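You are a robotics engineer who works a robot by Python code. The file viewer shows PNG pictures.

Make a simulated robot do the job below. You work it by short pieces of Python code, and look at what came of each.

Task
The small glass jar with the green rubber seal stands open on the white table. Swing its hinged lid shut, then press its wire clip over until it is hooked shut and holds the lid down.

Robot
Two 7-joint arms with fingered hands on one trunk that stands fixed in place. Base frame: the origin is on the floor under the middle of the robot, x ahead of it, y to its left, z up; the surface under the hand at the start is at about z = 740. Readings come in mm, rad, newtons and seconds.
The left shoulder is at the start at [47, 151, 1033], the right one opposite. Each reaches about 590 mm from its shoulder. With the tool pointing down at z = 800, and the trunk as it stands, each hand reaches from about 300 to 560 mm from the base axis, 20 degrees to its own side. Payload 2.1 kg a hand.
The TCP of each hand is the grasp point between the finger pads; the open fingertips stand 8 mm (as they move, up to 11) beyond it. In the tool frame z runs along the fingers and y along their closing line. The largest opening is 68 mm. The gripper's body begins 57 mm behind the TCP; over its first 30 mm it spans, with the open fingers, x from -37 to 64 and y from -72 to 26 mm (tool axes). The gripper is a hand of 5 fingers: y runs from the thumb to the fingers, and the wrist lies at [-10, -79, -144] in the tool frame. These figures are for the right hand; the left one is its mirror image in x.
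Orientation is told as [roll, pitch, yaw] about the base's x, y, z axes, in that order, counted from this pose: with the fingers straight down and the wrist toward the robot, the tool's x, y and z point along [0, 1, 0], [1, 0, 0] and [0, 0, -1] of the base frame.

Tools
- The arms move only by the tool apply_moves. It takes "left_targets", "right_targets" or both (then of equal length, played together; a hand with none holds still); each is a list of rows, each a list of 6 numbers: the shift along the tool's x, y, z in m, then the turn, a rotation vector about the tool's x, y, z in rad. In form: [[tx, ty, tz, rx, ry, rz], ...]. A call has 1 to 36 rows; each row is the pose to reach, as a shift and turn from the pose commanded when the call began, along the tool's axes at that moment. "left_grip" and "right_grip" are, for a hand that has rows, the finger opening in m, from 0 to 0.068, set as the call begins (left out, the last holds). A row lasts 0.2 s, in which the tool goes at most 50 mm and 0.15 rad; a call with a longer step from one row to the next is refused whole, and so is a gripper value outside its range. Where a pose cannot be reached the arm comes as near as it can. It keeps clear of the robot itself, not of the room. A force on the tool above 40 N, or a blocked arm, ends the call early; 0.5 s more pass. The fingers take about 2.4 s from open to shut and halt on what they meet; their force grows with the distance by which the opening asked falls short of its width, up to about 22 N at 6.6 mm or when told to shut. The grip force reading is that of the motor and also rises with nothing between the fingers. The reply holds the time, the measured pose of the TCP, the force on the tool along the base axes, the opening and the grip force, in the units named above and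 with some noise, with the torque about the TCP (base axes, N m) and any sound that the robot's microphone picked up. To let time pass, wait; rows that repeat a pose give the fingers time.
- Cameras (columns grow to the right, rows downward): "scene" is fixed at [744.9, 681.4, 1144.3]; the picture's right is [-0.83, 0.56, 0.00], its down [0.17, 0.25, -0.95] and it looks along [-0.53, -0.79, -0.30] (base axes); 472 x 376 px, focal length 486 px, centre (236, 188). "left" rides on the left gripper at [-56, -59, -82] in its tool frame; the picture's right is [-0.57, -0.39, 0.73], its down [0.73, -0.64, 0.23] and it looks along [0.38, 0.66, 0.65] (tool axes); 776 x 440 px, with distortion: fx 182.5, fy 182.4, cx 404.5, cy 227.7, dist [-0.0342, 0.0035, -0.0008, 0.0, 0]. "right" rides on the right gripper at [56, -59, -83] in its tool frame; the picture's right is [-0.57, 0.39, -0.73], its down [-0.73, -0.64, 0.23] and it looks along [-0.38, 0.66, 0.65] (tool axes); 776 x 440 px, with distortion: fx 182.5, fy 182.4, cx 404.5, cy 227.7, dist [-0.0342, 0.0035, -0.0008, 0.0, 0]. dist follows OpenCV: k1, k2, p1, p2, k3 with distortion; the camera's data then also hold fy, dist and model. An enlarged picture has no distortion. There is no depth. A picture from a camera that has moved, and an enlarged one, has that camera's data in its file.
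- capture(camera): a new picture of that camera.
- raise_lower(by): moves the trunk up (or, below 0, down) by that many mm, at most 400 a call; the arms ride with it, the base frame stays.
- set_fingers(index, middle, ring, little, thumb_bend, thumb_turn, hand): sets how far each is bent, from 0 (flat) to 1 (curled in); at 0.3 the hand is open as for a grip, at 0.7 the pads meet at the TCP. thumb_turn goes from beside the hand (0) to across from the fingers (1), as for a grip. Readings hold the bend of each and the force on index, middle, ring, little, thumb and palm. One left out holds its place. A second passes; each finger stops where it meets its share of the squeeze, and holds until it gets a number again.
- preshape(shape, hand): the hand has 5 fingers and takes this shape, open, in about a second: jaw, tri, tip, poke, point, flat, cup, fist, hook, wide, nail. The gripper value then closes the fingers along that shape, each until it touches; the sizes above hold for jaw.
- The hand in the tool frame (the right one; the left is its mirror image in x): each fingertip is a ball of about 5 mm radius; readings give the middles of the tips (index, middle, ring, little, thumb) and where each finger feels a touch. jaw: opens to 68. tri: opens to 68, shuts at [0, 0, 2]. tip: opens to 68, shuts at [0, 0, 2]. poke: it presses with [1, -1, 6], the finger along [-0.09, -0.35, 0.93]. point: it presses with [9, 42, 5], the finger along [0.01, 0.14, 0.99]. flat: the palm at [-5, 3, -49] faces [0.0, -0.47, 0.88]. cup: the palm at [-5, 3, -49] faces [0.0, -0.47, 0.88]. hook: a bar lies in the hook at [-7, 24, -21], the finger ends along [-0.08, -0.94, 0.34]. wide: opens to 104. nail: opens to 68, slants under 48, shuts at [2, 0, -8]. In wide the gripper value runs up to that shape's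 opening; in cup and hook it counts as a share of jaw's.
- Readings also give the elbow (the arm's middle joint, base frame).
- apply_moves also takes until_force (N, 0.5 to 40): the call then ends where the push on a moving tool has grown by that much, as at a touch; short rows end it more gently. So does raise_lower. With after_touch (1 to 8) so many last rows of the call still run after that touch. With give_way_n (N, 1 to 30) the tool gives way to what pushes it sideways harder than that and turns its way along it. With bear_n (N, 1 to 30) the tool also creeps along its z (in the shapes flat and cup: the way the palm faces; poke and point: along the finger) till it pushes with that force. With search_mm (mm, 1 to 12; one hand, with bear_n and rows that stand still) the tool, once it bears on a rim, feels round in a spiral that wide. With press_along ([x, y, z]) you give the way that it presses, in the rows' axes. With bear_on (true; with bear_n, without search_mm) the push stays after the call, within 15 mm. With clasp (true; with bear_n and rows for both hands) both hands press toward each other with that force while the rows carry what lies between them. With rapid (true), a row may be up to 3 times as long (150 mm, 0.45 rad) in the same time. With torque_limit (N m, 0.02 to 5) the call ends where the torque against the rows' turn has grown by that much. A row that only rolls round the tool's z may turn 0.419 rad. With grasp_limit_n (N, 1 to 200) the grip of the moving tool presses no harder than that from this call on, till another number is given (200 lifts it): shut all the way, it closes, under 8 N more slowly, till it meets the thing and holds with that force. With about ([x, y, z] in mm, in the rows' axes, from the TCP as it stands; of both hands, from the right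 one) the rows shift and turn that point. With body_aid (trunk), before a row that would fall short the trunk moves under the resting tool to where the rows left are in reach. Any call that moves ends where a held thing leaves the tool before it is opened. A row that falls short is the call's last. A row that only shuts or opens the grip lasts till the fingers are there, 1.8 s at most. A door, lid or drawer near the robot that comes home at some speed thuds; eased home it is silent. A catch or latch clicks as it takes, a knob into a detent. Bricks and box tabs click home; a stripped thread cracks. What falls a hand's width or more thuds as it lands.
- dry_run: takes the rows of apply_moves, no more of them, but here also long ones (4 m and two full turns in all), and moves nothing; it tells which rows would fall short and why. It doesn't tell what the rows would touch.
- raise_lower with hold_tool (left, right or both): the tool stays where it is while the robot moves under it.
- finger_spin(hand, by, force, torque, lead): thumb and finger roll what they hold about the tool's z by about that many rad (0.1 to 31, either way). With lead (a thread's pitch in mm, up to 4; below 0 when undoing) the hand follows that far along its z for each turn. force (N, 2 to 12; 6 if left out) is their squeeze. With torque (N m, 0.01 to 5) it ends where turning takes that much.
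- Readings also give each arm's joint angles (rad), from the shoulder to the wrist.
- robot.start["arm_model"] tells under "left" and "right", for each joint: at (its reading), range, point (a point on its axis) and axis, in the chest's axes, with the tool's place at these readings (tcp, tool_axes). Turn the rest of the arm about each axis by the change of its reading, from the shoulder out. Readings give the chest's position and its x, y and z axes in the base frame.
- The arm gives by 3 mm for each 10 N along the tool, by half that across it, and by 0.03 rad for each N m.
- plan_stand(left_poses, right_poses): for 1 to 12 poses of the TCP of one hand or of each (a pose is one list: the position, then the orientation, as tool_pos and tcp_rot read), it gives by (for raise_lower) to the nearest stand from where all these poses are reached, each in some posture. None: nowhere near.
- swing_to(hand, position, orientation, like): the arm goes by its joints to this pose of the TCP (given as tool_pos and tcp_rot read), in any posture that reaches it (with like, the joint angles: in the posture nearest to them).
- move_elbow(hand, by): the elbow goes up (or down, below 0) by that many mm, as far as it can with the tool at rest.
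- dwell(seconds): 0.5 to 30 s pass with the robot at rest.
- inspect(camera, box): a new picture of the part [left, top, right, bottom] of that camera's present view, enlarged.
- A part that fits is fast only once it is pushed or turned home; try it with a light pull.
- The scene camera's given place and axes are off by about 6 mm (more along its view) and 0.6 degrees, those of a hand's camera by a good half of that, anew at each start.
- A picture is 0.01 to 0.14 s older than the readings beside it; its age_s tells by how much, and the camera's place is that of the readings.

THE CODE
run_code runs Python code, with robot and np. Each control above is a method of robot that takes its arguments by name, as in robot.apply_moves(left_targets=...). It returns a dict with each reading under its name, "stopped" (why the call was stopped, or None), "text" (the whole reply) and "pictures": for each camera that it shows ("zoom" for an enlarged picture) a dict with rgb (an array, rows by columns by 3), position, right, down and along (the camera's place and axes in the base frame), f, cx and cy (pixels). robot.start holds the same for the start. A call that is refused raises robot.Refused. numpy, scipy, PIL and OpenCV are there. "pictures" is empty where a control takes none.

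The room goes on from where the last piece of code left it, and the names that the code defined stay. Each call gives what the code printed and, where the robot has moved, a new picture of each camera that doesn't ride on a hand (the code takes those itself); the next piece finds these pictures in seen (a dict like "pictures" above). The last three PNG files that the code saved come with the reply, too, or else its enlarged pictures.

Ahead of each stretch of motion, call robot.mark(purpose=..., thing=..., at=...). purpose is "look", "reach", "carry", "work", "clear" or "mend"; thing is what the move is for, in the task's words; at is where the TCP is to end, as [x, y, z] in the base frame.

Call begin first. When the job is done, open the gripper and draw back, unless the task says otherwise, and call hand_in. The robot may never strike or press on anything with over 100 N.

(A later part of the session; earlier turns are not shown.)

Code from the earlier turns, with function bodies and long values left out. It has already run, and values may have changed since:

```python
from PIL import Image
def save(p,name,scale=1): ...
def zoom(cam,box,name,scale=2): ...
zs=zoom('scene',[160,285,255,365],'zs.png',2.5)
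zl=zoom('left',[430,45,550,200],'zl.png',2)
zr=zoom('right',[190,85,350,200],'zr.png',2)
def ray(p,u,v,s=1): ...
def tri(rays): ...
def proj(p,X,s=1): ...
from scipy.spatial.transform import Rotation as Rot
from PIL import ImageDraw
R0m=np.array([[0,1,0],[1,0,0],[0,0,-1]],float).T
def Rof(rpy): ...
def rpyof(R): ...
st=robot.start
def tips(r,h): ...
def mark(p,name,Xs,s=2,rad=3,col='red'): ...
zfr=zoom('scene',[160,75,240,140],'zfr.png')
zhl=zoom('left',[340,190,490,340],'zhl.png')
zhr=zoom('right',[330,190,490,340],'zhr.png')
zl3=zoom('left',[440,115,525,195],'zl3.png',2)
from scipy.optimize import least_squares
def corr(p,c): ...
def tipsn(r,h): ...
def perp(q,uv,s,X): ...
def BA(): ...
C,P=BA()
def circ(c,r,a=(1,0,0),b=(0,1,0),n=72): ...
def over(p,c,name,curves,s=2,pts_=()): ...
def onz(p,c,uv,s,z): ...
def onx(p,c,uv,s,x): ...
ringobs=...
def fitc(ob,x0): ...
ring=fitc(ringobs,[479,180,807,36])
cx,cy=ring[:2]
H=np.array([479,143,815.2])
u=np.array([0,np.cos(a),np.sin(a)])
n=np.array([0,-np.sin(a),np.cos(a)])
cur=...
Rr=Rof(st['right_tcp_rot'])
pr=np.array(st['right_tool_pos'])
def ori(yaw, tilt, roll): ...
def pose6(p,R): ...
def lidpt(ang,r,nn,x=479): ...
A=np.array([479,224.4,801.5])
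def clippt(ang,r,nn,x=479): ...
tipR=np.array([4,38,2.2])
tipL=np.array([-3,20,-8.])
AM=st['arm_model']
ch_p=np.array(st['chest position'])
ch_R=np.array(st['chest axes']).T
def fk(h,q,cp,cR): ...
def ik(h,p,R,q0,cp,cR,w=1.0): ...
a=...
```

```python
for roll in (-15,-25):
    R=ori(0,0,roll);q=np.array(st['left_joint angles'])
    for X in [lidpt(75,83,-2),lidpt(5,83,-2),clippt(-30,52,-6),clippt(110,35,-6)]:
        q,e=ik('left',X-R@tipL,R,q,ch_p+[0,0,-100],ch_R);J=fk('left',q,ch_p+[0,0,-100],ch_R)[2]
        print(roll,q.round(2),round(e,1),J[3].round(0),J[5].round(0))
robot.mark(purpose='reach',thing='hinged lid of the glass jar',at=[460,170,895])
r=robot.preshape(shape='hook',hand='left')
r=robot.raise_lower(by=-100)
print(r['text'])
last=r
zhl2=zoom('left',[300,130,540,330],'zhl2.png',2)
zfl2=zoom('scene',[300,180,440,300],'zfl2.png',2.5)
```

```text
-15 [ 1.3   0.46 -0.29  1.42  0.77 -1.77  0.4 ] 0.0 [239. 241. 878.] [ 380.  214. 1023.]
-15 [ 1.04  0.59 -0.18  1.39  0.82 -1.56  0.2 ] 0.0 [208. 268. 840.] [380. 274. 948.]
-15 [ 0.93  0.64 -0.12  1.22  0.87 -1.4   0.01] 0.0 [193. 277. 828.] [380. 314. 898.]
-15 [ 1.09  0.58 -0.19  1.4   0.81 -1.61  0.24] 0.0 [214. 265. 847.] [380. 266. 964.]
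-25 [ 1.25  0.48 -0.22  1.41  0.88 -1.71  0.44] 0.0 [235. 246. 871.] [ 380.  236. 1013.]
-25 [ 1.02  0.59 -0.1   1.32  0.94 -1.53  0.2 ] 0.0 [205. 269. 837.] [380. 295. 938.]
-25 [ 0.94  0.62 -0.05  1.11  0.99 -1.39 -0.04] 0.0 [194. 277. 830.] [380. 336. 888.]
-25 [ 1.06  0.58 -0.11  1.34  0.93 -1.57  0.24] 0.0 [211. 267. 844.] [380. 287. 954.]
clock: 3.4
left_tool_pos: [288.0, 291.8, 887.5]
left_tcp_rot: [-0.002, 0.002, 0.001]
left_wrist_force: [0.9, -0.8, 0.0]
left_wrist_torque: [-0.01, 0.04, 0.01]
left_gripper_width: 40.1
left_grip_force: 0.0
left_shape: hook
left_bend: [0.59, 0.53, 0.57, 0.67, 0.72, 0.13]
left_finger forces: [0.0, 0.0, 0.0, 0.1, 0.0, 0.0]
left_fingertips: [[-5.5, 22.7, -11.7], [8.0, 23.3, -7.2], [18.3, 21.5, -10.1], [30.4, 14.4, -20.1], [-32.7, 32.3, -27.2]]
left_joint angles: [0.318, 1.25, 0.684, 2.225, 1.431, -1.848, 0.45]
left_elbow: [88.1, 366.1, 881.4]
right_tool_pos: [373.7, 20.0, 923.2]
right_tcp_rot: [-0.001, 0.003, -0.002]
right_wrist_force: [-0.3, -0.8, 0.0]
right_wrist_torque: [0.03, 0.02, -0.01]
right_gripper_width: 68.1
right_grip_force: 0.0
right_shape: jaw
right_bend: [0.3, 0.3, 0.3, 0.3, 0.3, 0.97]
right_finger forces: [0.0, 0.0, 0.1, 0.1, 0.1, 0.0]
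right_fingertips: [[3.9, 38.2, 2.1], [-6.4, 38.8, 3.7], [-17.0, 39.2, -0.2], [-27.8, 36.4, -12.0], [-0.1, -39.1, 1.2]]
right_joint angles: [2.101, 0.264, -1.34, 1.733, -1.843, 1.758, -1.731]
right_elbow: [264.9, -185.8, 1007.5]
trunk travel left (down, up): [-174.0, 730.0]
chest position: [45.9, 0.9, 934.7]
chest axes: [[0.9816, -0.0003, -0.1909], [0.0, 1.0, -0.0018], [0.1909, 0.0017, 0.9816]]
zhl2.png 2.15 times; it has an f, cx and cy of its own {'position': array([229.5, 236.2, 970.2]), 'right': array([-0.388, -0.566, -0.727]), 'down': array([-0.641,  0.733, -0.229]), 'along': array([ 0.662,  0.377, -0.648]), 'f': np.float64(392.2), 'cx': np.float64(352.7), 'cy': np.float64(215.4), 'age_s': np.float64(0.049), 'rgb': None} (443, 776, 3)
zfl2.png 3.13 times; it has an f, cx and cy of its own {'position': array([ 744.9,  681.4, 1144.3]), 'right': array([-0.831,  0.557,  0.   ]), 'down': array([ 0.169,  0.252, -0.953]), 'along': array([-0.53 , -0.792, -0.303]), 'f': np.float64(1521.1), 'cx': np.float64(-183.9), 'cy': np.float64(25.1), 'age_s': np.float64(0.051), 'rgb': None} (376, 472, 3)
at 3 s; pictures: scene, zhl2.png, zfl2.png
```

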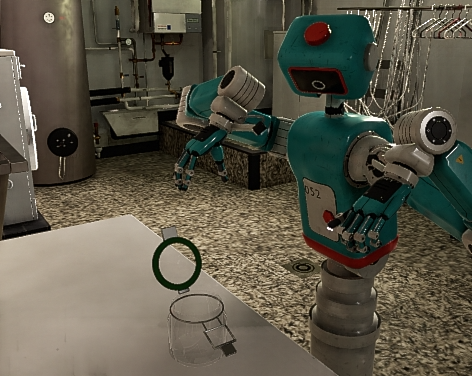

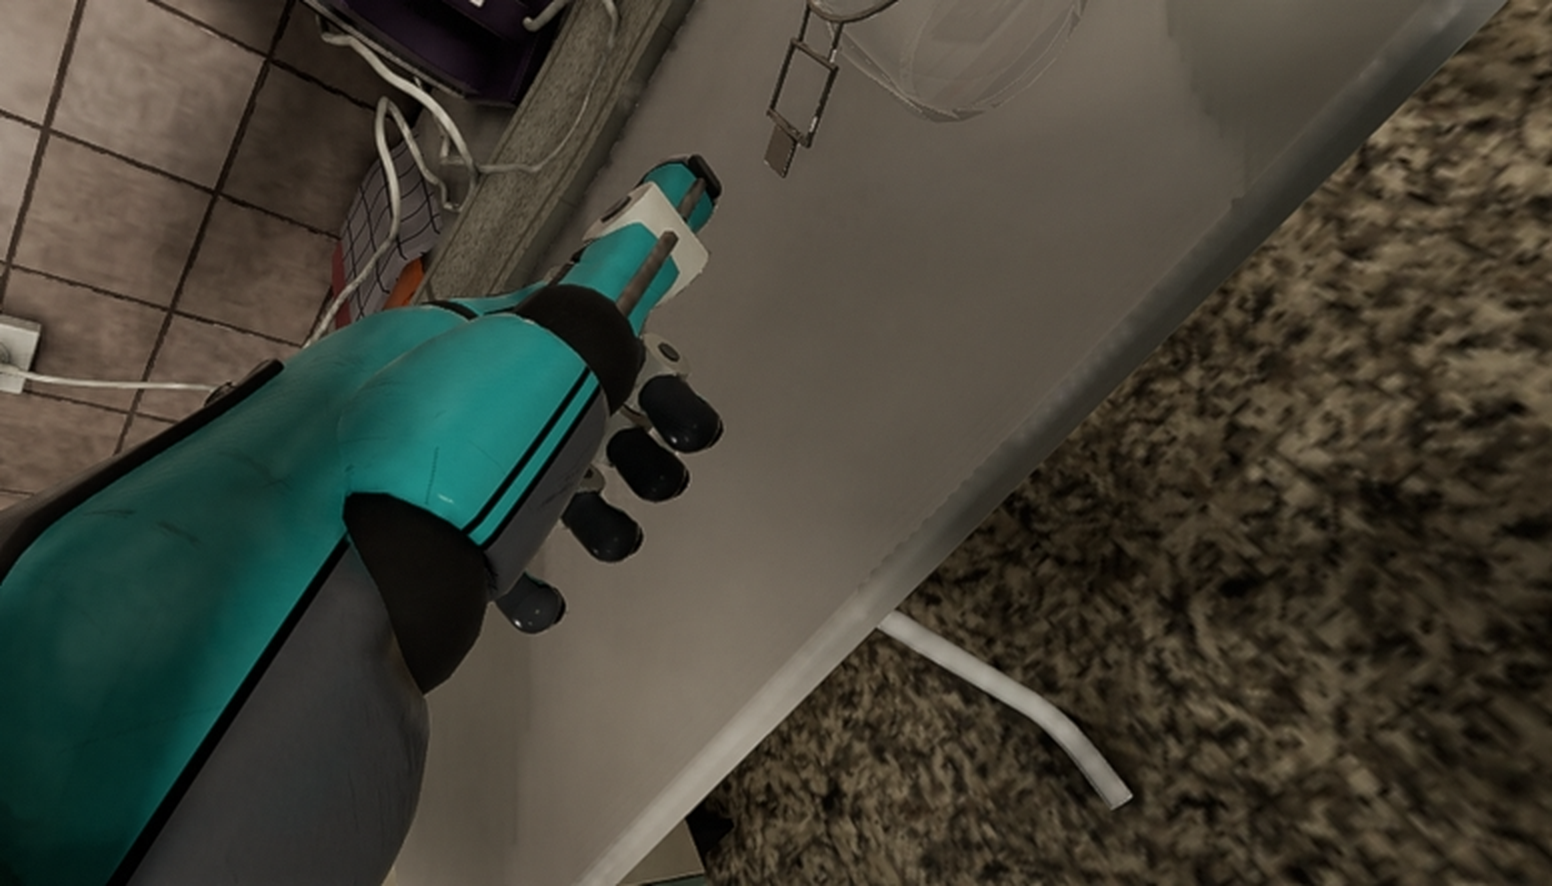

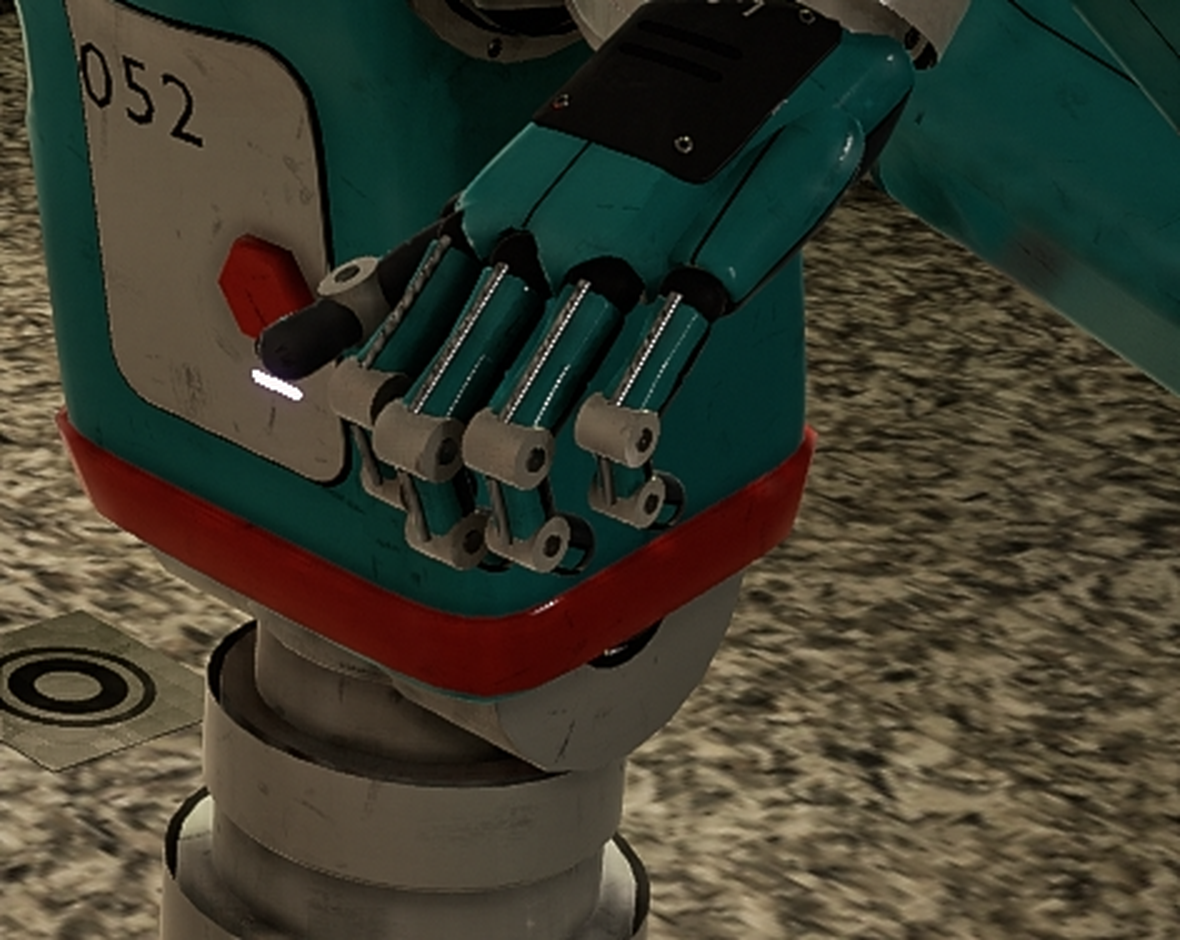

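```python
from scipy.spatial.transform import Slerp
from scipy.interpolate import CubicSpline
tipL=np.array([-5.3,22.8,-11.6])
def cur(r,h): return np.array(r[h+'_tool_pos'],float),Rof(r[h+'_tcp_rot'])
def rows(base,poses):
    p0,Rb=base
    return [[float(x) for x in np.r_[Rb.T@(p-p0)/1000,Rot.from_matrix(Rb.T@R).as_rotvec()]] for p,R in poses]
def PL(X,R): return (np.array(X)-R@tipL,R)
def PR(X,R): return (np.array(X)-R@tipR,R)
def ease(n): 
    t=np.arange(1,n+1)/n; return 0.25*t+0.75*(3*t**2-2*t**3)
def bez(cp,t):
    cp=[np.array(c,float) for c in cp]
    while len(cp)>1: cp=[(1-t)*a+t*b for a,b in zip(cp,cp[1:])]
    return cp[0]
def path(cp,Ra,Rb,n,F):
    sl=Slerp([0,1],Rot.from_matrix([Ra,Rb]))
    return [F(bez(cp,t),sl(min(t,1)).as_matrix()) for t in ease(n)]
def chain(ps,rs,n=6):
    out=[]
    for i in range(len(ps)-1):
        for t in np.linspace(0,1,n): out.append(np.r_[np.array(ps[i])*(1-t)+np.array(ps[i+1])*t,rs[i]*(1-t)+rs[i+1]*t])
    return out
body=chain([[7,19,-52],[0,-40,-95],[-10,-79,-144]],[9,22,42])+chain([[-30,12,-55],[-20,-40,-95]],[9,22])+chain([[0,-39,1],[1,-35,-13],[2,-27,-34],[4,-22,-62]],[5,7,9,13])+chain([[56,-59,-83],[10,-59,-100]],[14,14])
fr=[5,6,7,8]
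MR=np.array(body+chain([[4,38,2],[4.5,34,-8],[5.5,29,-24],[7,19,-52]],fr)+chain([[-7,39,3],[-7,42,-8],[-7,41,-28],[-6,21,-54]],fr)+chain([[-18,39,0],[-18,40,-11],[-18,37,-29],[-18,17,-55]],fr)+chain([[-28,37,-13],[-29,33,-22],[-30,26,-35],[-30,10,-57]],fr))
ML=np.array(body+chain([[5.3,22.8,-11.6],[6.3,33,-15.5],[7.4,39,-31],[7,19,-52]],fr)+chain([[-8,23,-7],[-7.5,34,-11],[-7,41,-29],[-6,21,-54]],fr)+chain([[-18,21.5,-10],[-18,32,-13],[-18,38,-30],[-18,17,-55]],fr)+chain([[-30,14,-20],[-30,23,-22],[-30,28,-36],[-30,10,-57]],fr))*[-1,1,1,1]
def W(M,pose): return pose[0]+M[:,:3]@pose[1].T
def hh(pl,pr):
    a,b=W(ML,pl),W(MR,pr);d=np.linalg.norm(a[:,None]-b[None],axis=2)-ML[:,3][:,None]-MR[:,3][None];return d.min().round(1)
def lidd(M,pose,ang):
    X=W(M,pose)-H;a=np.radians(ang);u=X[:,1]*np.cos(a)+X[:,2]*np.sin(a);n=-X[:,1]*np.sin(a)+X[:,2]*np.cos(a)
    d1=np.hypot(np.maximum(np.hypot(X[:,0],u-38)-35,0),np.maximum(abs(n-5)-5,0))
    d2=np.linalg.norm(np.maximum(np.abs(np.c_[X[:,0],u-81.5,n-5])-[10.4,8.6,2.3],0),axis=1)
    d=np.minimum(d1,d2)-M[:,3];i=d.argmin();return d[i].round(1),M[i,:3].round(0).tolist()
def right_on(ang,gap=0):
    f=np.clip(ang/115,0,1)
    return PR(lidpt(ang,44+20*min(1,f*1.4),15+gap,x=476+3*f),ori(38,22,4+14*f))
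def left_lug(ang):
    f=np.clip(ang/75,0,1)
    return PL(lidpt(ang,84,-2.5,x=485),ori(5,0,-10-18*f))
for a in (115,100,85,75,60,45,30,15,5):
    pl=left_lug(min(a,75));print(a,'R',lidd(MR,right_on(a),a),'L',lidd(ML,pl,a),'hh',hh(pl,right_on(a)))
for a in (90,110,120): print(a,hh(PL(clippt(a,36,-6),ori(5,0,-8)),right_on(0)))
bl,br=cur(last,'left'),cur(last,'right')
eR=right_on(115,10);eL=left_lug(75)
sR=br[0]+br[1]@tipR;sL=bl[0]+bl[1]@tipL
XR=eR[0]+eR[1]@tipR;XL=eL[0]+eL[1]@tipL
pathR=path([sR,[455,40,885],XR],br[1],eR[1],10,PR)
pathL=path([sL,[455,270,905],XL],bl[1],eL[1],10,PL)
for a,b in zip(pathL,pathR): print(lidd(ML,a,115),lidd(MR,b,115),hh(a,b))
swR=[right_on(a) for a in (110,100,90,80,65,50,35,20,10,3,0)];swL=[left_lug(a) for a in (75,75,75,75,60,45,30,15,5)]+[PL(clippt(-25,52,-6),ori(5,0,-25)),PL(clippt(115,36,-6),ori(5,0,-8))]
print(robot.dry_run(left_targets=rows(bl,pathL+swL),right_targets=rows(br,pathR+swR))['text'])
```

```text
115 R (np.float64(0.0), [4.0, 38.0, 2.0]) L (np.float64(44.6), [-0.0, -39.0, 1.0]) hh 61.2
100 R (np.float64(0.1), [4.0, 38.0, 2.0]) L (np.float64(32.9), [-5.0, 23.0, -12.0]) hh 44.3
85 R (np.float64(0.1), [4.0, 38.0, 2.0]) L (np.float64(14.6), [-5.0, 23.0, -12.0]) hh 27.5
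75 R (np.float64(0.1), [4.0, 38.0, 2.0]) L (np.float64(0.1), [-6.0, 27.0, -13.0]) hh 18.8
60 R (np.float64(0.2), [4.0, 38.0, 2.0]) L (np.float64(-0.5), [-6.0, 29.0, -14.0]) hh 21.7
45 R (np.float64(0.2), [4.0, 38.0, 2.0]) L (np.float64(-1.2), [-6.0, 29.0, -14.0]) hh 24.8
30 R (np.float64(0.2), [4.0, 38.0, 2.0]) L (np.float64(-1.8), [-6.0, 29.0, -14.0]) hh 28.1
15 R (np.float64(0.2), [4.0, 38.0, 2.0]) L (np.float64(-2.2), [-6.0, 29.0, -14.0]) hh 26.7
5 R (np.float64(-0.6), [-7.0, 39.0, 3.0]) L (np.float64(-2.3), [-6.0, 29.0, -14.0]) hh 20.0
90 29.7
110 19.8
120 14.4
(np.float64(192.9), [-7.0, 35.0, -22.0]) (np.float64(88.2), [4.0, 38.0, 2.0]) 152.9
(np.float64(178.8), [-6.0, 33.0, -16.0]) (np.float64(80.6), [4.0, 38.0, 2.0]) 147.4
(np.float64(162.0), [-6.0, 33.0, -16.0]) (np.float64(70.6), [4.0, 38.0, 2.0]) 142.4
(np.float64(144.8), [-6.0, 33.0, -16.0]) (np.float64(59.3), [4.0, 38.0, 2.0]) 138.2
(np.float64(128.0), [-6.0, 27.0, -13.0]) (np.float64(47.7), [4.0, 38.0, 2.0]) 134.0
(np.float64(110.4), [-5.0, 23.0, -12.0]) (np.float64(37.1), [4.0, 38.0, 2.0]) 128.3
(np.float64(92.1), [-0.0, -39.0, 1.0]) (np.float64(28.8), [4.0, 38.0, 2.0]) 120.7
(np.float64(70.3), [-0.0, -39.0, 1.0]) (np.float64(19.4), [4.0, 38.0, 2.0]) 105.6
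(np.float64(53.8), [-0.0, -39.0, 1.0]) (np.float64(13.5), [4.0, 38.0, 2.0]) 83.7
(np.float64(44.6), [-0.0, -39.0, 1.0]) (np.float64(10.0), [4.0, 38.0, 2.0]) 71.2
every row is in reach
left fingertips at the last pose, as now bent (base frame): [[478.0, 213.0, 838.0], [479.0, 226.0, 832.0], [475.0, 238.0, 833.0], [467.0, 251.0, 841.0], [490.0, 190.0, 858.0]]
right fingertips at the last pose, as now bent (base frame): [[476.0, 186.0, 830.0], [484.0, 179.0, 829.0], [490.0, 169.0, 831.0], [491.0, 157.0, 840.0], [421.0, 141.0, 802.0]]
at 3 s; pictures: scene
```

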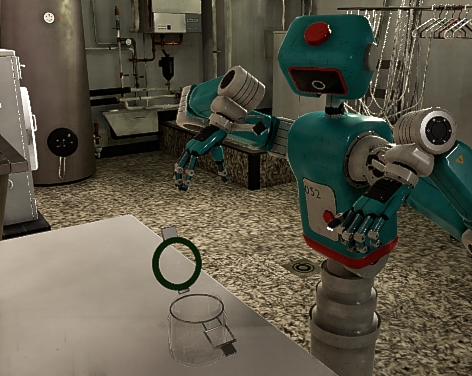

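```python
def brief(r,hs=('left','right')):
    print('t',r['clock'],'stopped',r['stopped'])
    keys=set(k for k in r)
    for line in r['text'].splitlines():
        k=line.split(':')[0]
        if k.startswith(('left_','right_')):
            if k.split('_')[0] in hs and not any(s in k for s in ('elbow','shape','gripper_width','grip_force')): print(line)
        elif not k.startswith(('chest','trunk','clock')): print('>>',line)
robot.mark(purpose='reach',thing='hinged lid of the glass jar',at=[float(x) for x in eR[0]])
r=robot.set_fingers(thumb_bend=0.3,thumb_turn=0.97,hand='left')
print(r['left_fingertips'])
bl,br=cur(r,'left'),cur(r,'right')
r=robot.apply_moves(left_targets=rows(bl,pathL),right_targets=rows(br,pathR))
last=r;brief(r);cmdL,cmdR=pathL[-1],pathR[-1]
print(cmdL[0].round(1),rpyof(cmdL[1]).round(3),cmdR[0].round(1),rpyof(cmdR[1]).round(3))
print(tips(r,'left').round(1),tips(r,'right').round(1))
def look(cam,X,half,name,s=2):
    p=robot.capture(camera=cam)['pictures'][cam];u,v=proj(p,X);h,w=p['rgb'].shape[:2]
    box=[int(max(0,u-half)),int(max(0,v-half)),int(min(w,u+half)),int(min(h,v+half))]
    p=robot.inspect(camera=cam,box=box)['pictures']['zoom'];save(p,name,s);return p
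a1=look('scene',[479,150,860],85,'a1.png',2.5);a2=look('left',[479,170,850],90,'a2.png');a3=look('right',[479,160,850],120,'a3.png')
kp=[P[k] for k in P if k[0] in 'ABTLH']+list(tips(r,'left'))+list(tips(r,'right'))
over(a1,'s','a1.png',[],2.5,kp);over(a2,'l','a2.png',[],2,kp);over(a3,'r','a3.png',[],2,kp)
```

```text
[[-5.5, 22.7, -11.7], [8.0, 23.3, -7.2], [18.3, 21.5, -10.1], [30.4, 14.4, -20.1], [-5.9, -39.7, 1.2]]
t 8.2 stopped None
left_tool_pos: [461.9, 165.5, 881.6]
left_tcp_rot: [-0.487, 0.001, 0.083]
left_wrist_force: [-0.2, 0.6, 0.2]
left_wrist_torque: [0.0, -0.04, 0.05]
left_bend: [0.59, 0.53, 0.57, 0.67, 0.34, 0.95]
left_finger forces: [0.0, 0.0, 0.0, 0.0, 0.1, 0.1]
left_fingertips: [[-5.5, 22.7, -11.7], [8.0, 23.3, -7.2], [18.3, 21.5, -10.1], [30.4, 14.4, -20.1], [-3.4, -39.5, 0.4]]
left_joint angles: [-0.536, 2.311, 0.649, 1.599, 2.128, -0.572, 0.688]
right_tool_pos: [449.9, 70.6, 849.9]
right_tcp_rot: [0.335, -0.367, 0.54]
right_wrist_force: [0.4, -0.2, 0.8]
right_wrist_torque: [0.03, 0.0, 0.01]
right_bend: [0.3, 0.3, 0.3, 0.3, 0.3, 0.97]
right_finger forces: [0.0, 0.0, 0.1, 0.1, 0.0, 0.1]
right_fingertips: [[3.9, 38.2, 2.1], [-6.4, 38.8, 3.7], [-17.0, 39.2, -0.2], [-28.4, 36.8, -13.1], [-0.1, -39.1, 1.2]]
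right_joint angles: [1.651, 0.412, -1.347, 1.614, -2.098, 0.763, -2.293]
>> left joints allow a turn about the tool's z of: [1.222, -1.222]
>> right joints allow a turn about the tool's z of: [1.92, -0.175]
[462.4 164.4 883. ] [-0.489  0.     0.087] [450.6  71.1 849.8] [ 0.337 -0.364  0.539]
[[484.5 168.  894.5]
 [484.3 177.8 884.2]
 [481.6 188.1 881.9]
 [473.2 202.8 885.1]
 [422.8 159.  882.9]] [[478.4  92.8 863. ]
 [485.2  86.1 858.6]
 [491.2  76.6 858.9]
 [494.4  61.  865.9]
 [418.8  52.3 834.8]]
at 8 s; pictures: scene, a1.png, a2.png, a3.png
```

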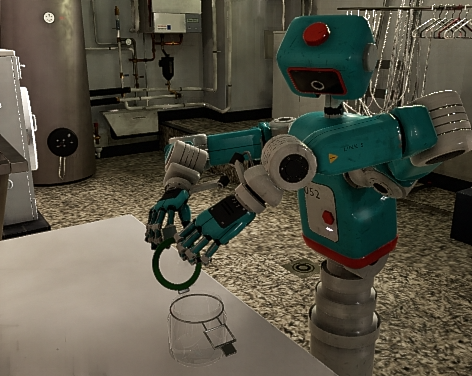

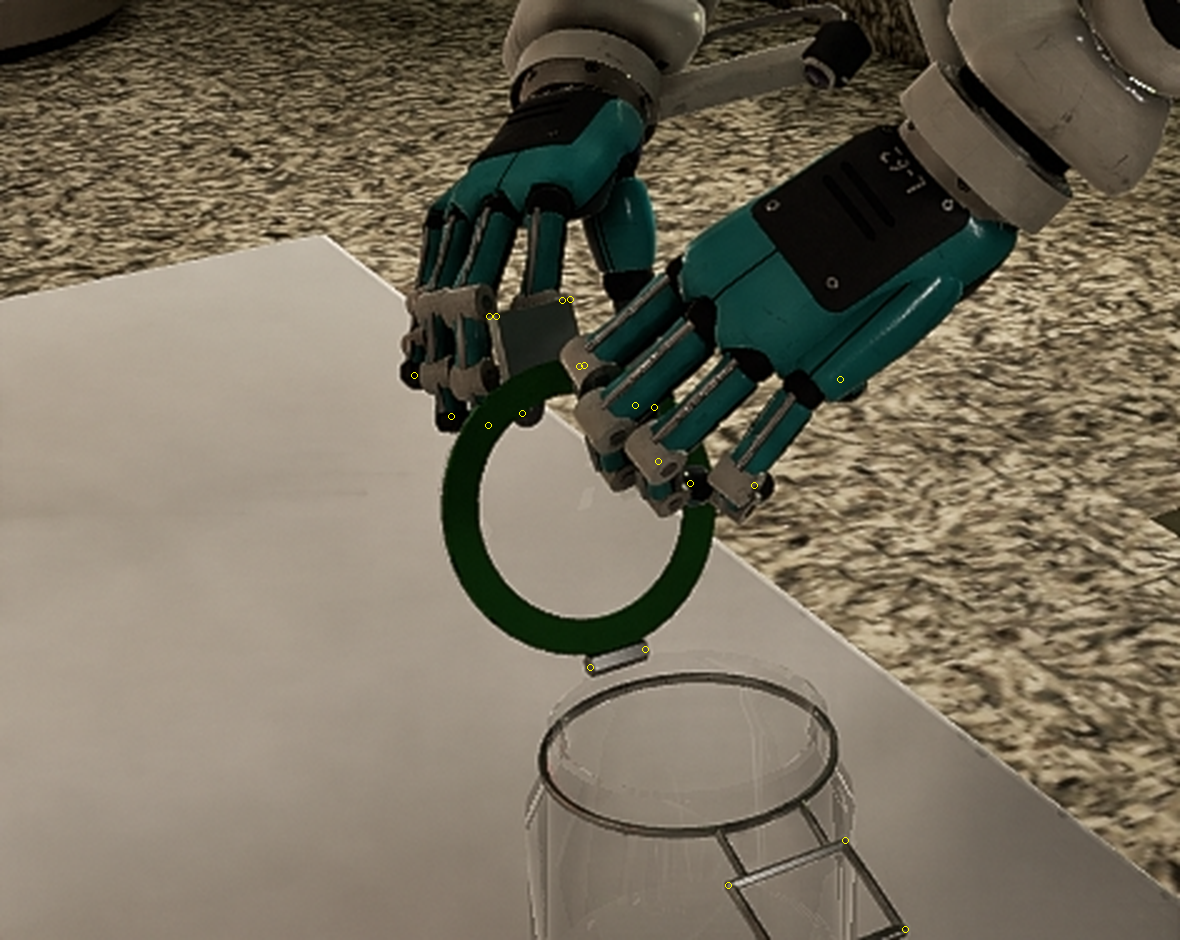

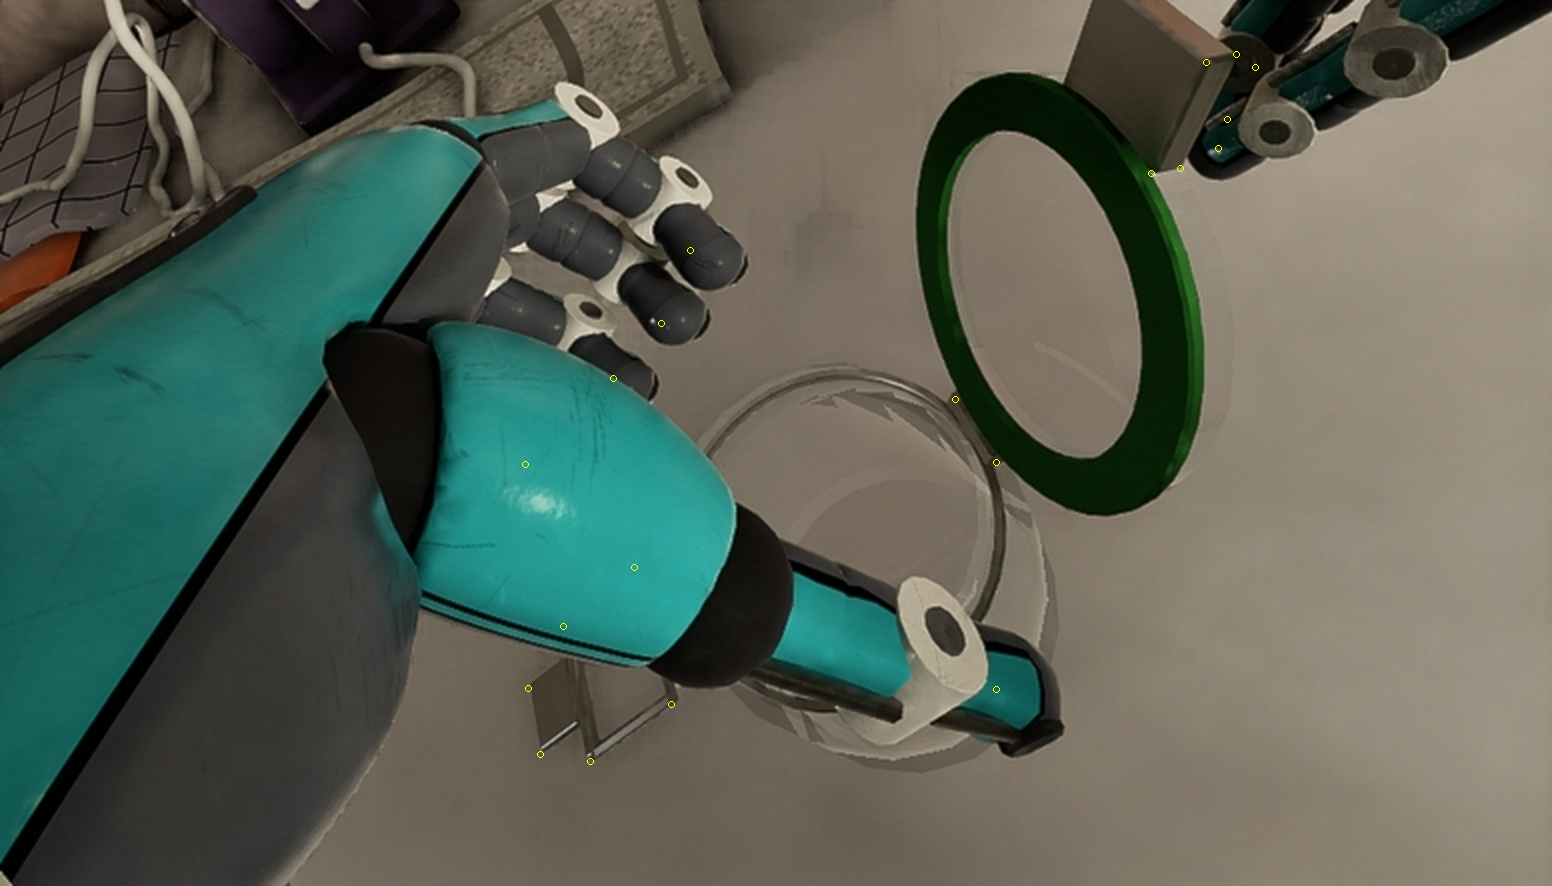

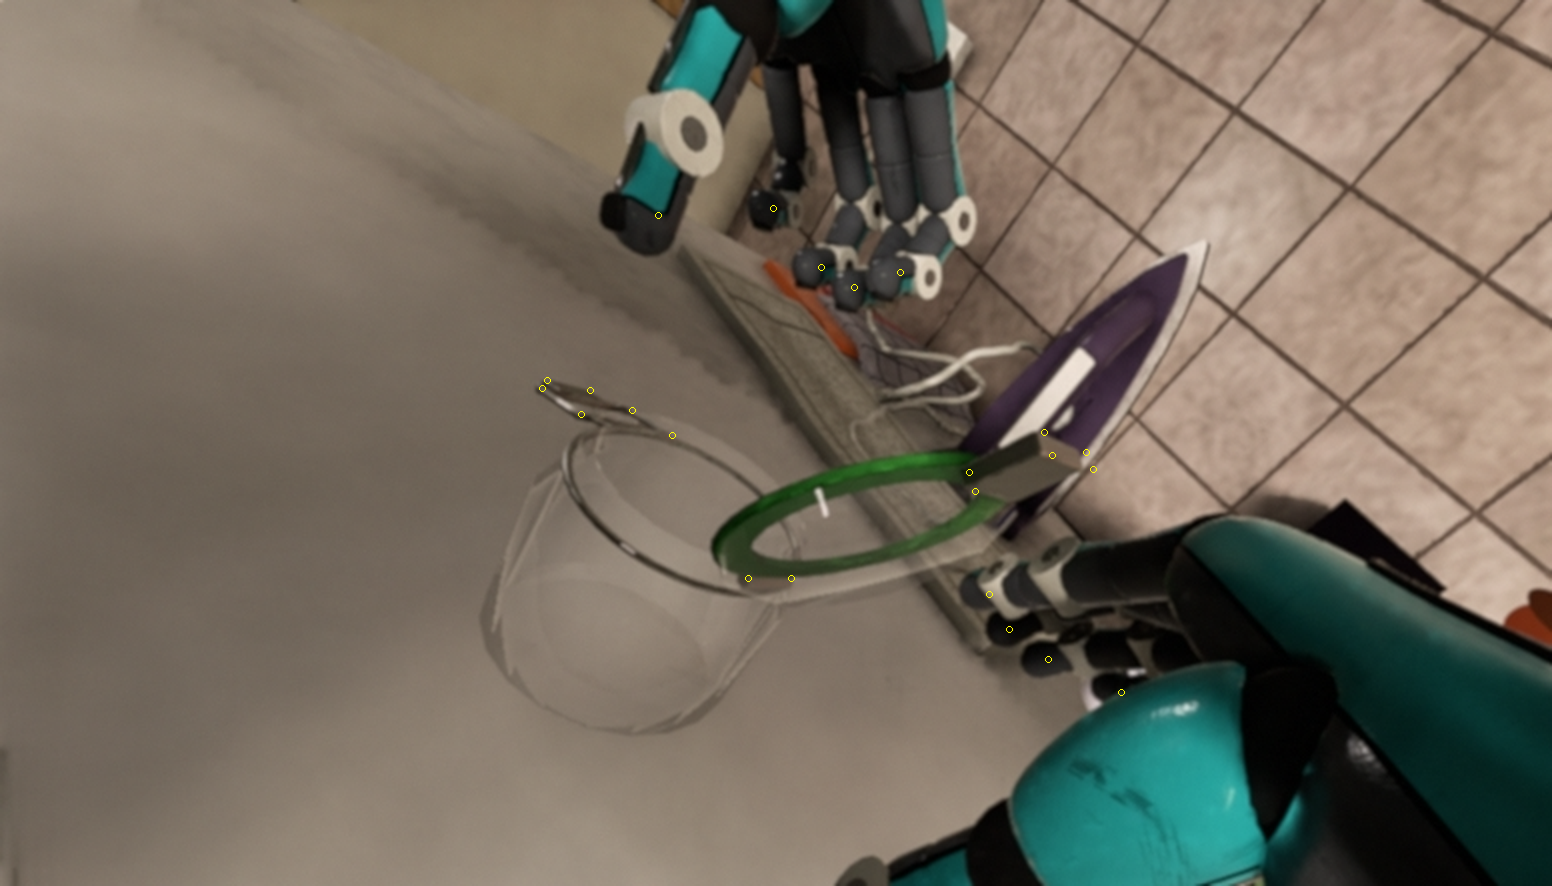

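```python
sw=[right_on(115,5),right_on(114),right_on(109),right_on(103),right_on(97),right_on(91),right_on(86),right_on(82)]
robot.mark(purpose='work',thing='hinged lid of the glass jar',at=[float(x) for x in sw[-1][0]])
r=robot.apply_moves(right_targets=rows(cmdR,sw));cmdR=sw[-1];last=r;brief(r)
def lidcur(ang):
    a=np.radians(ang);u=np.array([0,np.cos(a),np.sin(a)])
    return [np.array([lidpt(ang,rr,2.7,x) for rr,x in [(73,468.6),(90,468.6),(90,489.3),(73,489.3)]]),circ([cx,cy,ring[2]],ring[3])]
a1=look('scene',[479,170,850],75,'a1.png',2.5);a2=look('left',[479,160,860],90,'a2.png');a3=look('right',[479,160,850],100,'a3.png')
for p,c,nm,s in ((a1,'s','a1.png',2.5),(a2,'l','a2.png',2),(a3,'r','a3.png',2)): over(p,c,nm,lidcur(82),s)
```

```text
t 10.2 stopped None
left_tool_pos: [462.0, 165.7, 881.6]
left_tcp_rot: [-0.487, 0.001, 0.083]
left_wrist_force: [-0.3, -0.5, -0.2]
left_wrist_torque: [0.01, -0.02, 0.02]
left_bend: [0.59, 0.53, 0.57, 0.67, 0.34, 0.95]
left_finger forces: [0.0, 0.0, 0.0, 0.1, 0.0, 0.0]
left_fingertips: [[-5.5, 22.7, -11.7], [8.0, 23.3, -7.2], [18.3, 21.5, -10.1], [30.4, 14.4, -20.1], [-3.4, -39.5, 0.4]]
left_joint angles: [-0.536, 2.313, 0.649, 1.599, 2.128, -0.571, 0.688]
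right_tool_pos: [449.2, 114.5, 868.4]
right_tcp_rot: [0.263, -0.376, 0.567]
right_wrist_force: [0.0, 0.7, 0.1]
right_wrist_torque: [0.0, 0.0, -0.02]
right_bend: [0.3, 0.3, 0.3, 0.3, 0.3, 0.97]
right_finger forces: [0.1, 0.0, 0.1, 0.0, 0.0, 0.0]
right_fingertips: [[3.9, 38.2, 2.1], [-6.4, 38.8, 3.7], [-17.0, 39.2, -0.2], [-28.4, 36.8, -13.1], [-0.1, -39.1, 1.2]]
right_joint angles: [1.73, 0.218, -1.363, 1.489, -2.161, 0.836, -2.243]
>> right joints allow a turn about the tool's z of: [1.571, -0.349]
at 10 s; pictures: scene, a1.png, a2.png, a3.png
```

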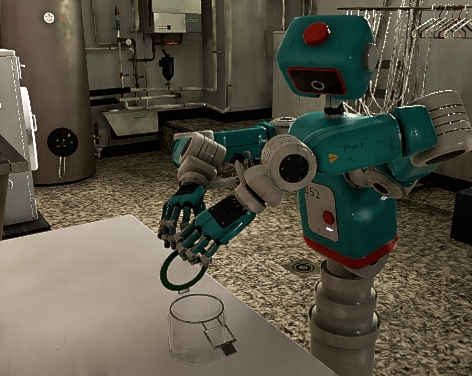

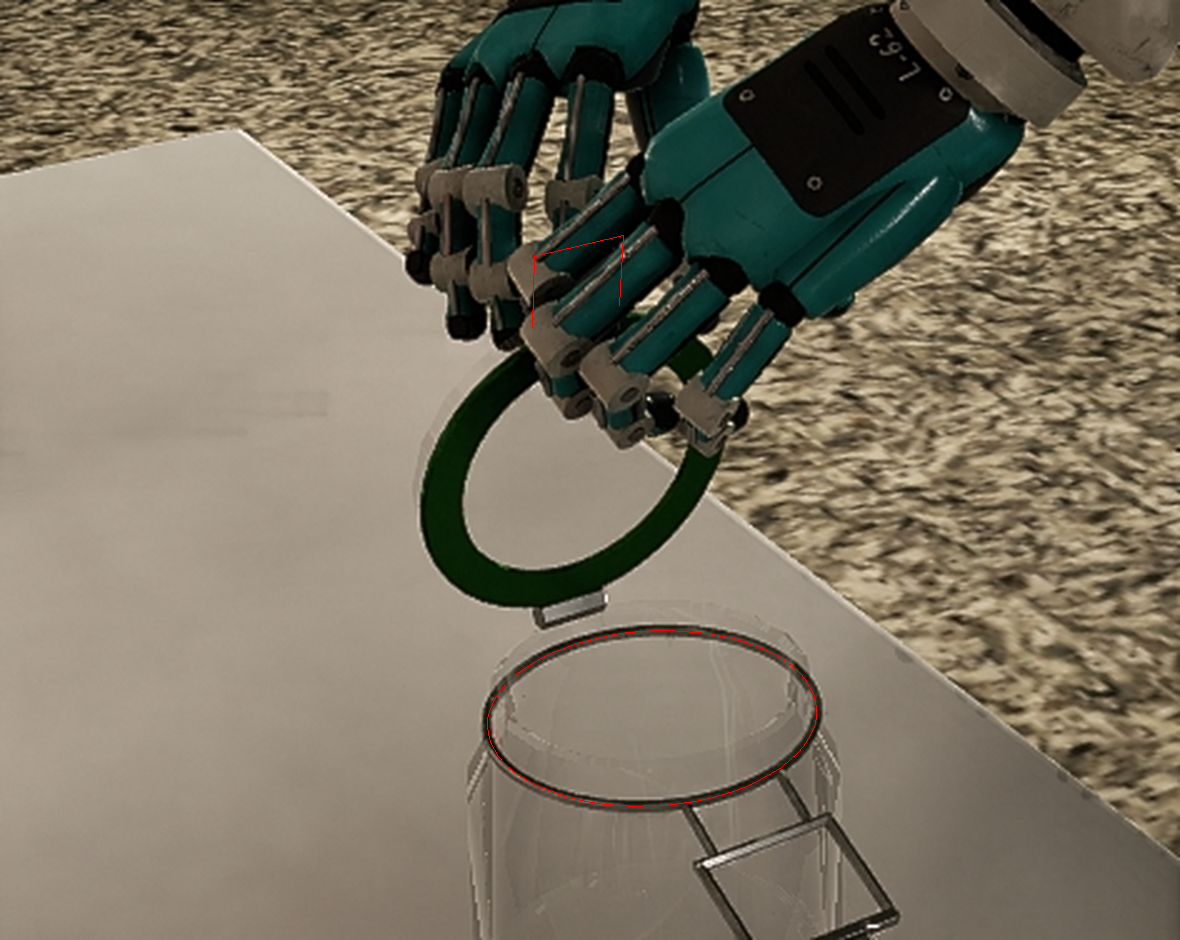

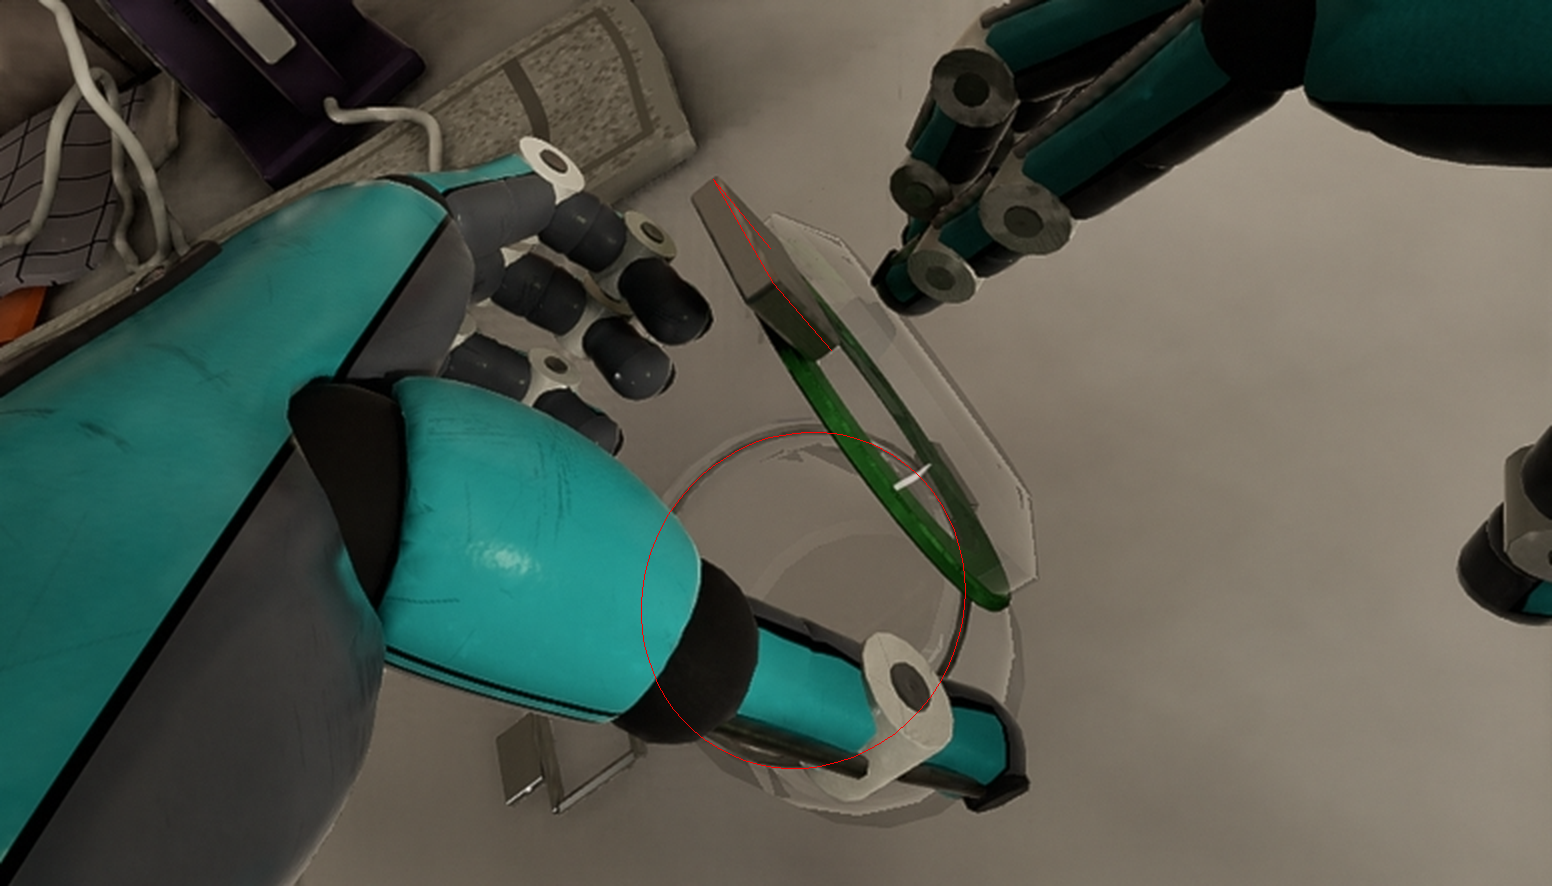

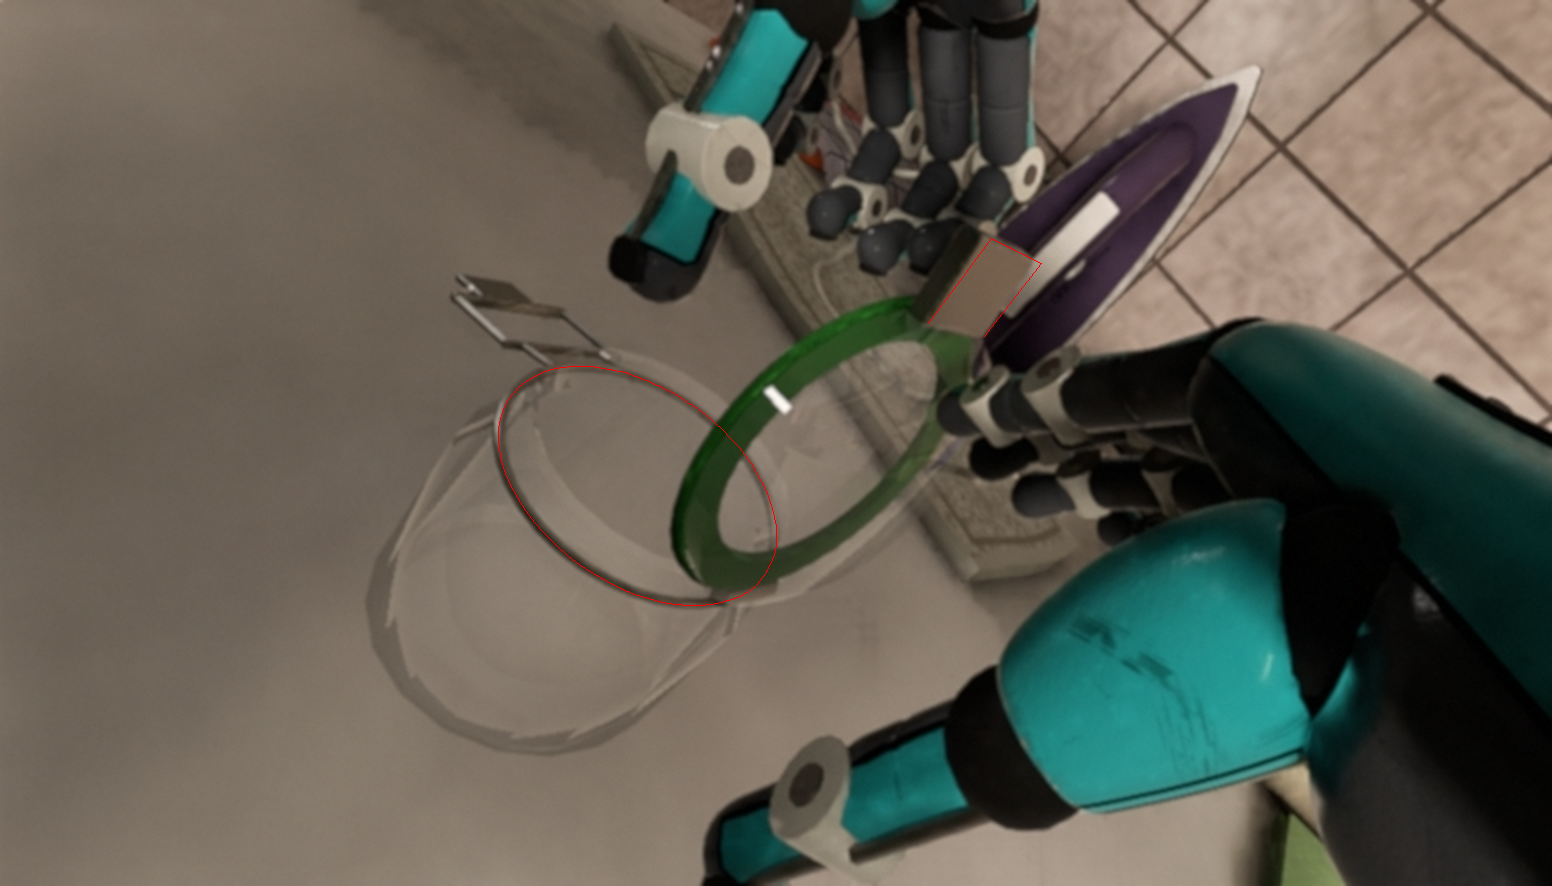

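```python
def clipd(M,pose,ang):
    X=W(M,pose)-A;a=np.radians(ang);u=X[:,1]*np.cos(a)+X[:,2]*np.sin(a);n=-X[:,1]*np.sin(a)+X[:,2]*np.cos(a)
    Q=np.c_[np.abs(X[:,0]),u,n]
    def box(c,h): return np.linalg.norm(np.maximum(np.abs(Q-c)-h,0),axis=1)
    dt=box([0,35,0],[7.5,7,1])-M[:,3]
    dw=np.minimum(box([0,26.5,0],[15,0,0])-2,box([14.5,13,0],[0,13,0])-1.3)-M[:,3]
    return float(dt.min().round(1)),float(dw.min().round(1)),float((W(M,pose)[:,2]-M[:,3]).min().round(0))
aL=[71,64,55,45,35,25,16,9,6]
pl=[left_lug(a) for a in aL]
pl+=[PL([485,237,819],ori(5,0,-13)),PL([484.5,253,811],ori(5,0,-17)),PL([484,268,799],ori(5,0,-21)),PL([483.5,274,786],ori(5,0,-24)),PL([483,268,776],ori(5,0,-25)),PL(clippt(-20,37.5,-12,483),ori(5,0,-25))]
aR=[80,74,66,57,47,37,29,22,18,16,14,12.5,11.5,10.5,10]
pr_=[right_on(a) for a in aR]
for i,(a,b) in enumerate(zip(pl,pr_)): print(clipd(ML,a,-20),hh(a,b),lidd(ML,a,aR[i]-3)[0])
d=robot.dry_run(left_targets=rows(cmdL,pl),right_targets=rows(cmdR,pr_))['text'];print(d)
if 'every row is in reach' in d:
    robot.mark(purpose='work',thing='hinged lid of the glass jar',at=[float(x) for x in pr_[-1][0]])
    r=robot.apply_moves(left_targets=rows(cmdL,pl),right_targets=rows(cmdR,pr_));cmdL,cmdR=pl[-1],pr_[-1];last=r;brief(r)
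    print(tips(r,'left').round(1),tips(r,'right').round(1))
    a1=look('scene',[479,205,810],60,'a1.png',2.5);a2=look('left',[479,220,805],80,'a2.png');a3=look('right',[479,205,810],80,'a3.png')
```

```text
(97.2, 79.7, 875.0) 26.7 8.9
(90.6, 74.3, 871.0) 28.6 10.1
(81.6, 65.8, 864.0) 30.7 11.1
(69.8, 56.4, 854.0) 33.0 10.9
(56.8, 45.8, 843.0) 34.4 8.7
(43.5, 34.3, 830.0) 34.9 5.5
(31.2, 24.4, 817.0) 29.0 2.3
(21.6, 16.3, 807.0) 24.1 -0.9
(17.5, 12.7, 803.0) 21.7 -1.6
(13.8, 12.1, 801.0) 31.1 6.5
(8.8, 11.2, 792.0) 48.7 21.7
(6.6, 12.8, 780.0) 65.8 38.6
(5.0, 18.3, 767.0) 74.8 48.3
(4.3, 15.3, 757.0) 71.1 44.2
(2.3, 3.2, 759.0) 61.3 31.5
every row is in reach
left fingertips at the last pose, as now bent (base frame): [[483.0, 256.0, 778.0], [484.0, 266.0, 768.0], [480.0, 278.0, 766.0], [472.0, 293.0, 770.0], [421.0, 248.0, 765.0]]
right fingertips at the last pose, as now bent (base frame): [[475.0, 186.0, 838.0], [483.0, 178.0, 837.0], [489.0, 168.0, 839.0], [490.0, 156.0, 849.0], [419.0, 140.0, 810.0]]
t 14.2 stopped None
left_tool_pos: [463.2, 255.2, 764.3]
left_tcp_rot: [-0.437, -0.003, 0.083]
left_wrist_force: [-0.1, -0.7, 0.8]
left_wrist_torque: [-0.02, -0.01, 0.03]
left_bend: [0.59, 0.53, 0.57, 0.67, 0.34, 0.95]
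left_finger forces: [0.0, 0.0, 0.0, 0.0, 0.0, 0.0]
left_fingertips: [[-5.5, 22.7, -11.7], [8.0, 23.3, -7.2], [18.3, 21.5, -10.1], [30.4, 14.4, -20.1], [-3.4, -39.5, 0.4]]
left_joint angles: [-0.96, 2.089, 0.752, 1.408, 2.211, -0.445, 0.185]
right_tool_pos: [448.5, 161.5, 825.3]
right_tcp_rot: [0.102, -0.385, 0.629]
right_wrist_force: [1.0, 0.0, 0.0]
right_wrist_torque: [-0.04, 0.02, -0.01]
right_bend: [0.3, 0.3, 0.3, 0.3, 0.3, 0.97]
right_finger forces: [0.0, 0.1, 0.0, 0.0, 0.1, 0.1]
right_fingertips: [[3.9, 38.2, 2.1], [-6.4, 38.8, 3.7], [-17.0, 39.2, -0.2], [-28.4, 36.8, -13.1], [-0.1, -39.1, 1.2]]
right_joint angles: [1.688, -0.014, -1.477, 1.309, -2.381, 0.829, -2.173]
>> left joints allow a turn about the tool's z of: [0.175, -1.571]
>> right joints allow a turn about the tool's z of: [1.047, -0.349]
>> heard: thud
[[485.8 257.  777.3]
 [485.6 267.4 767.5]
 [482.9 277.8 765.8]
 [474.5 292.3 769.7]
 [424.1 248.7 765.3]] [[475.2 186.  838.1]
 [482.4 178.8 835.9]
 [488.3 169.5 838.6]
 [490.4 155.4 848.5]
 [419.5 140.5 809.5]]
at 14 s; pictures: scene, a1.png, a2.png, a3.png
```

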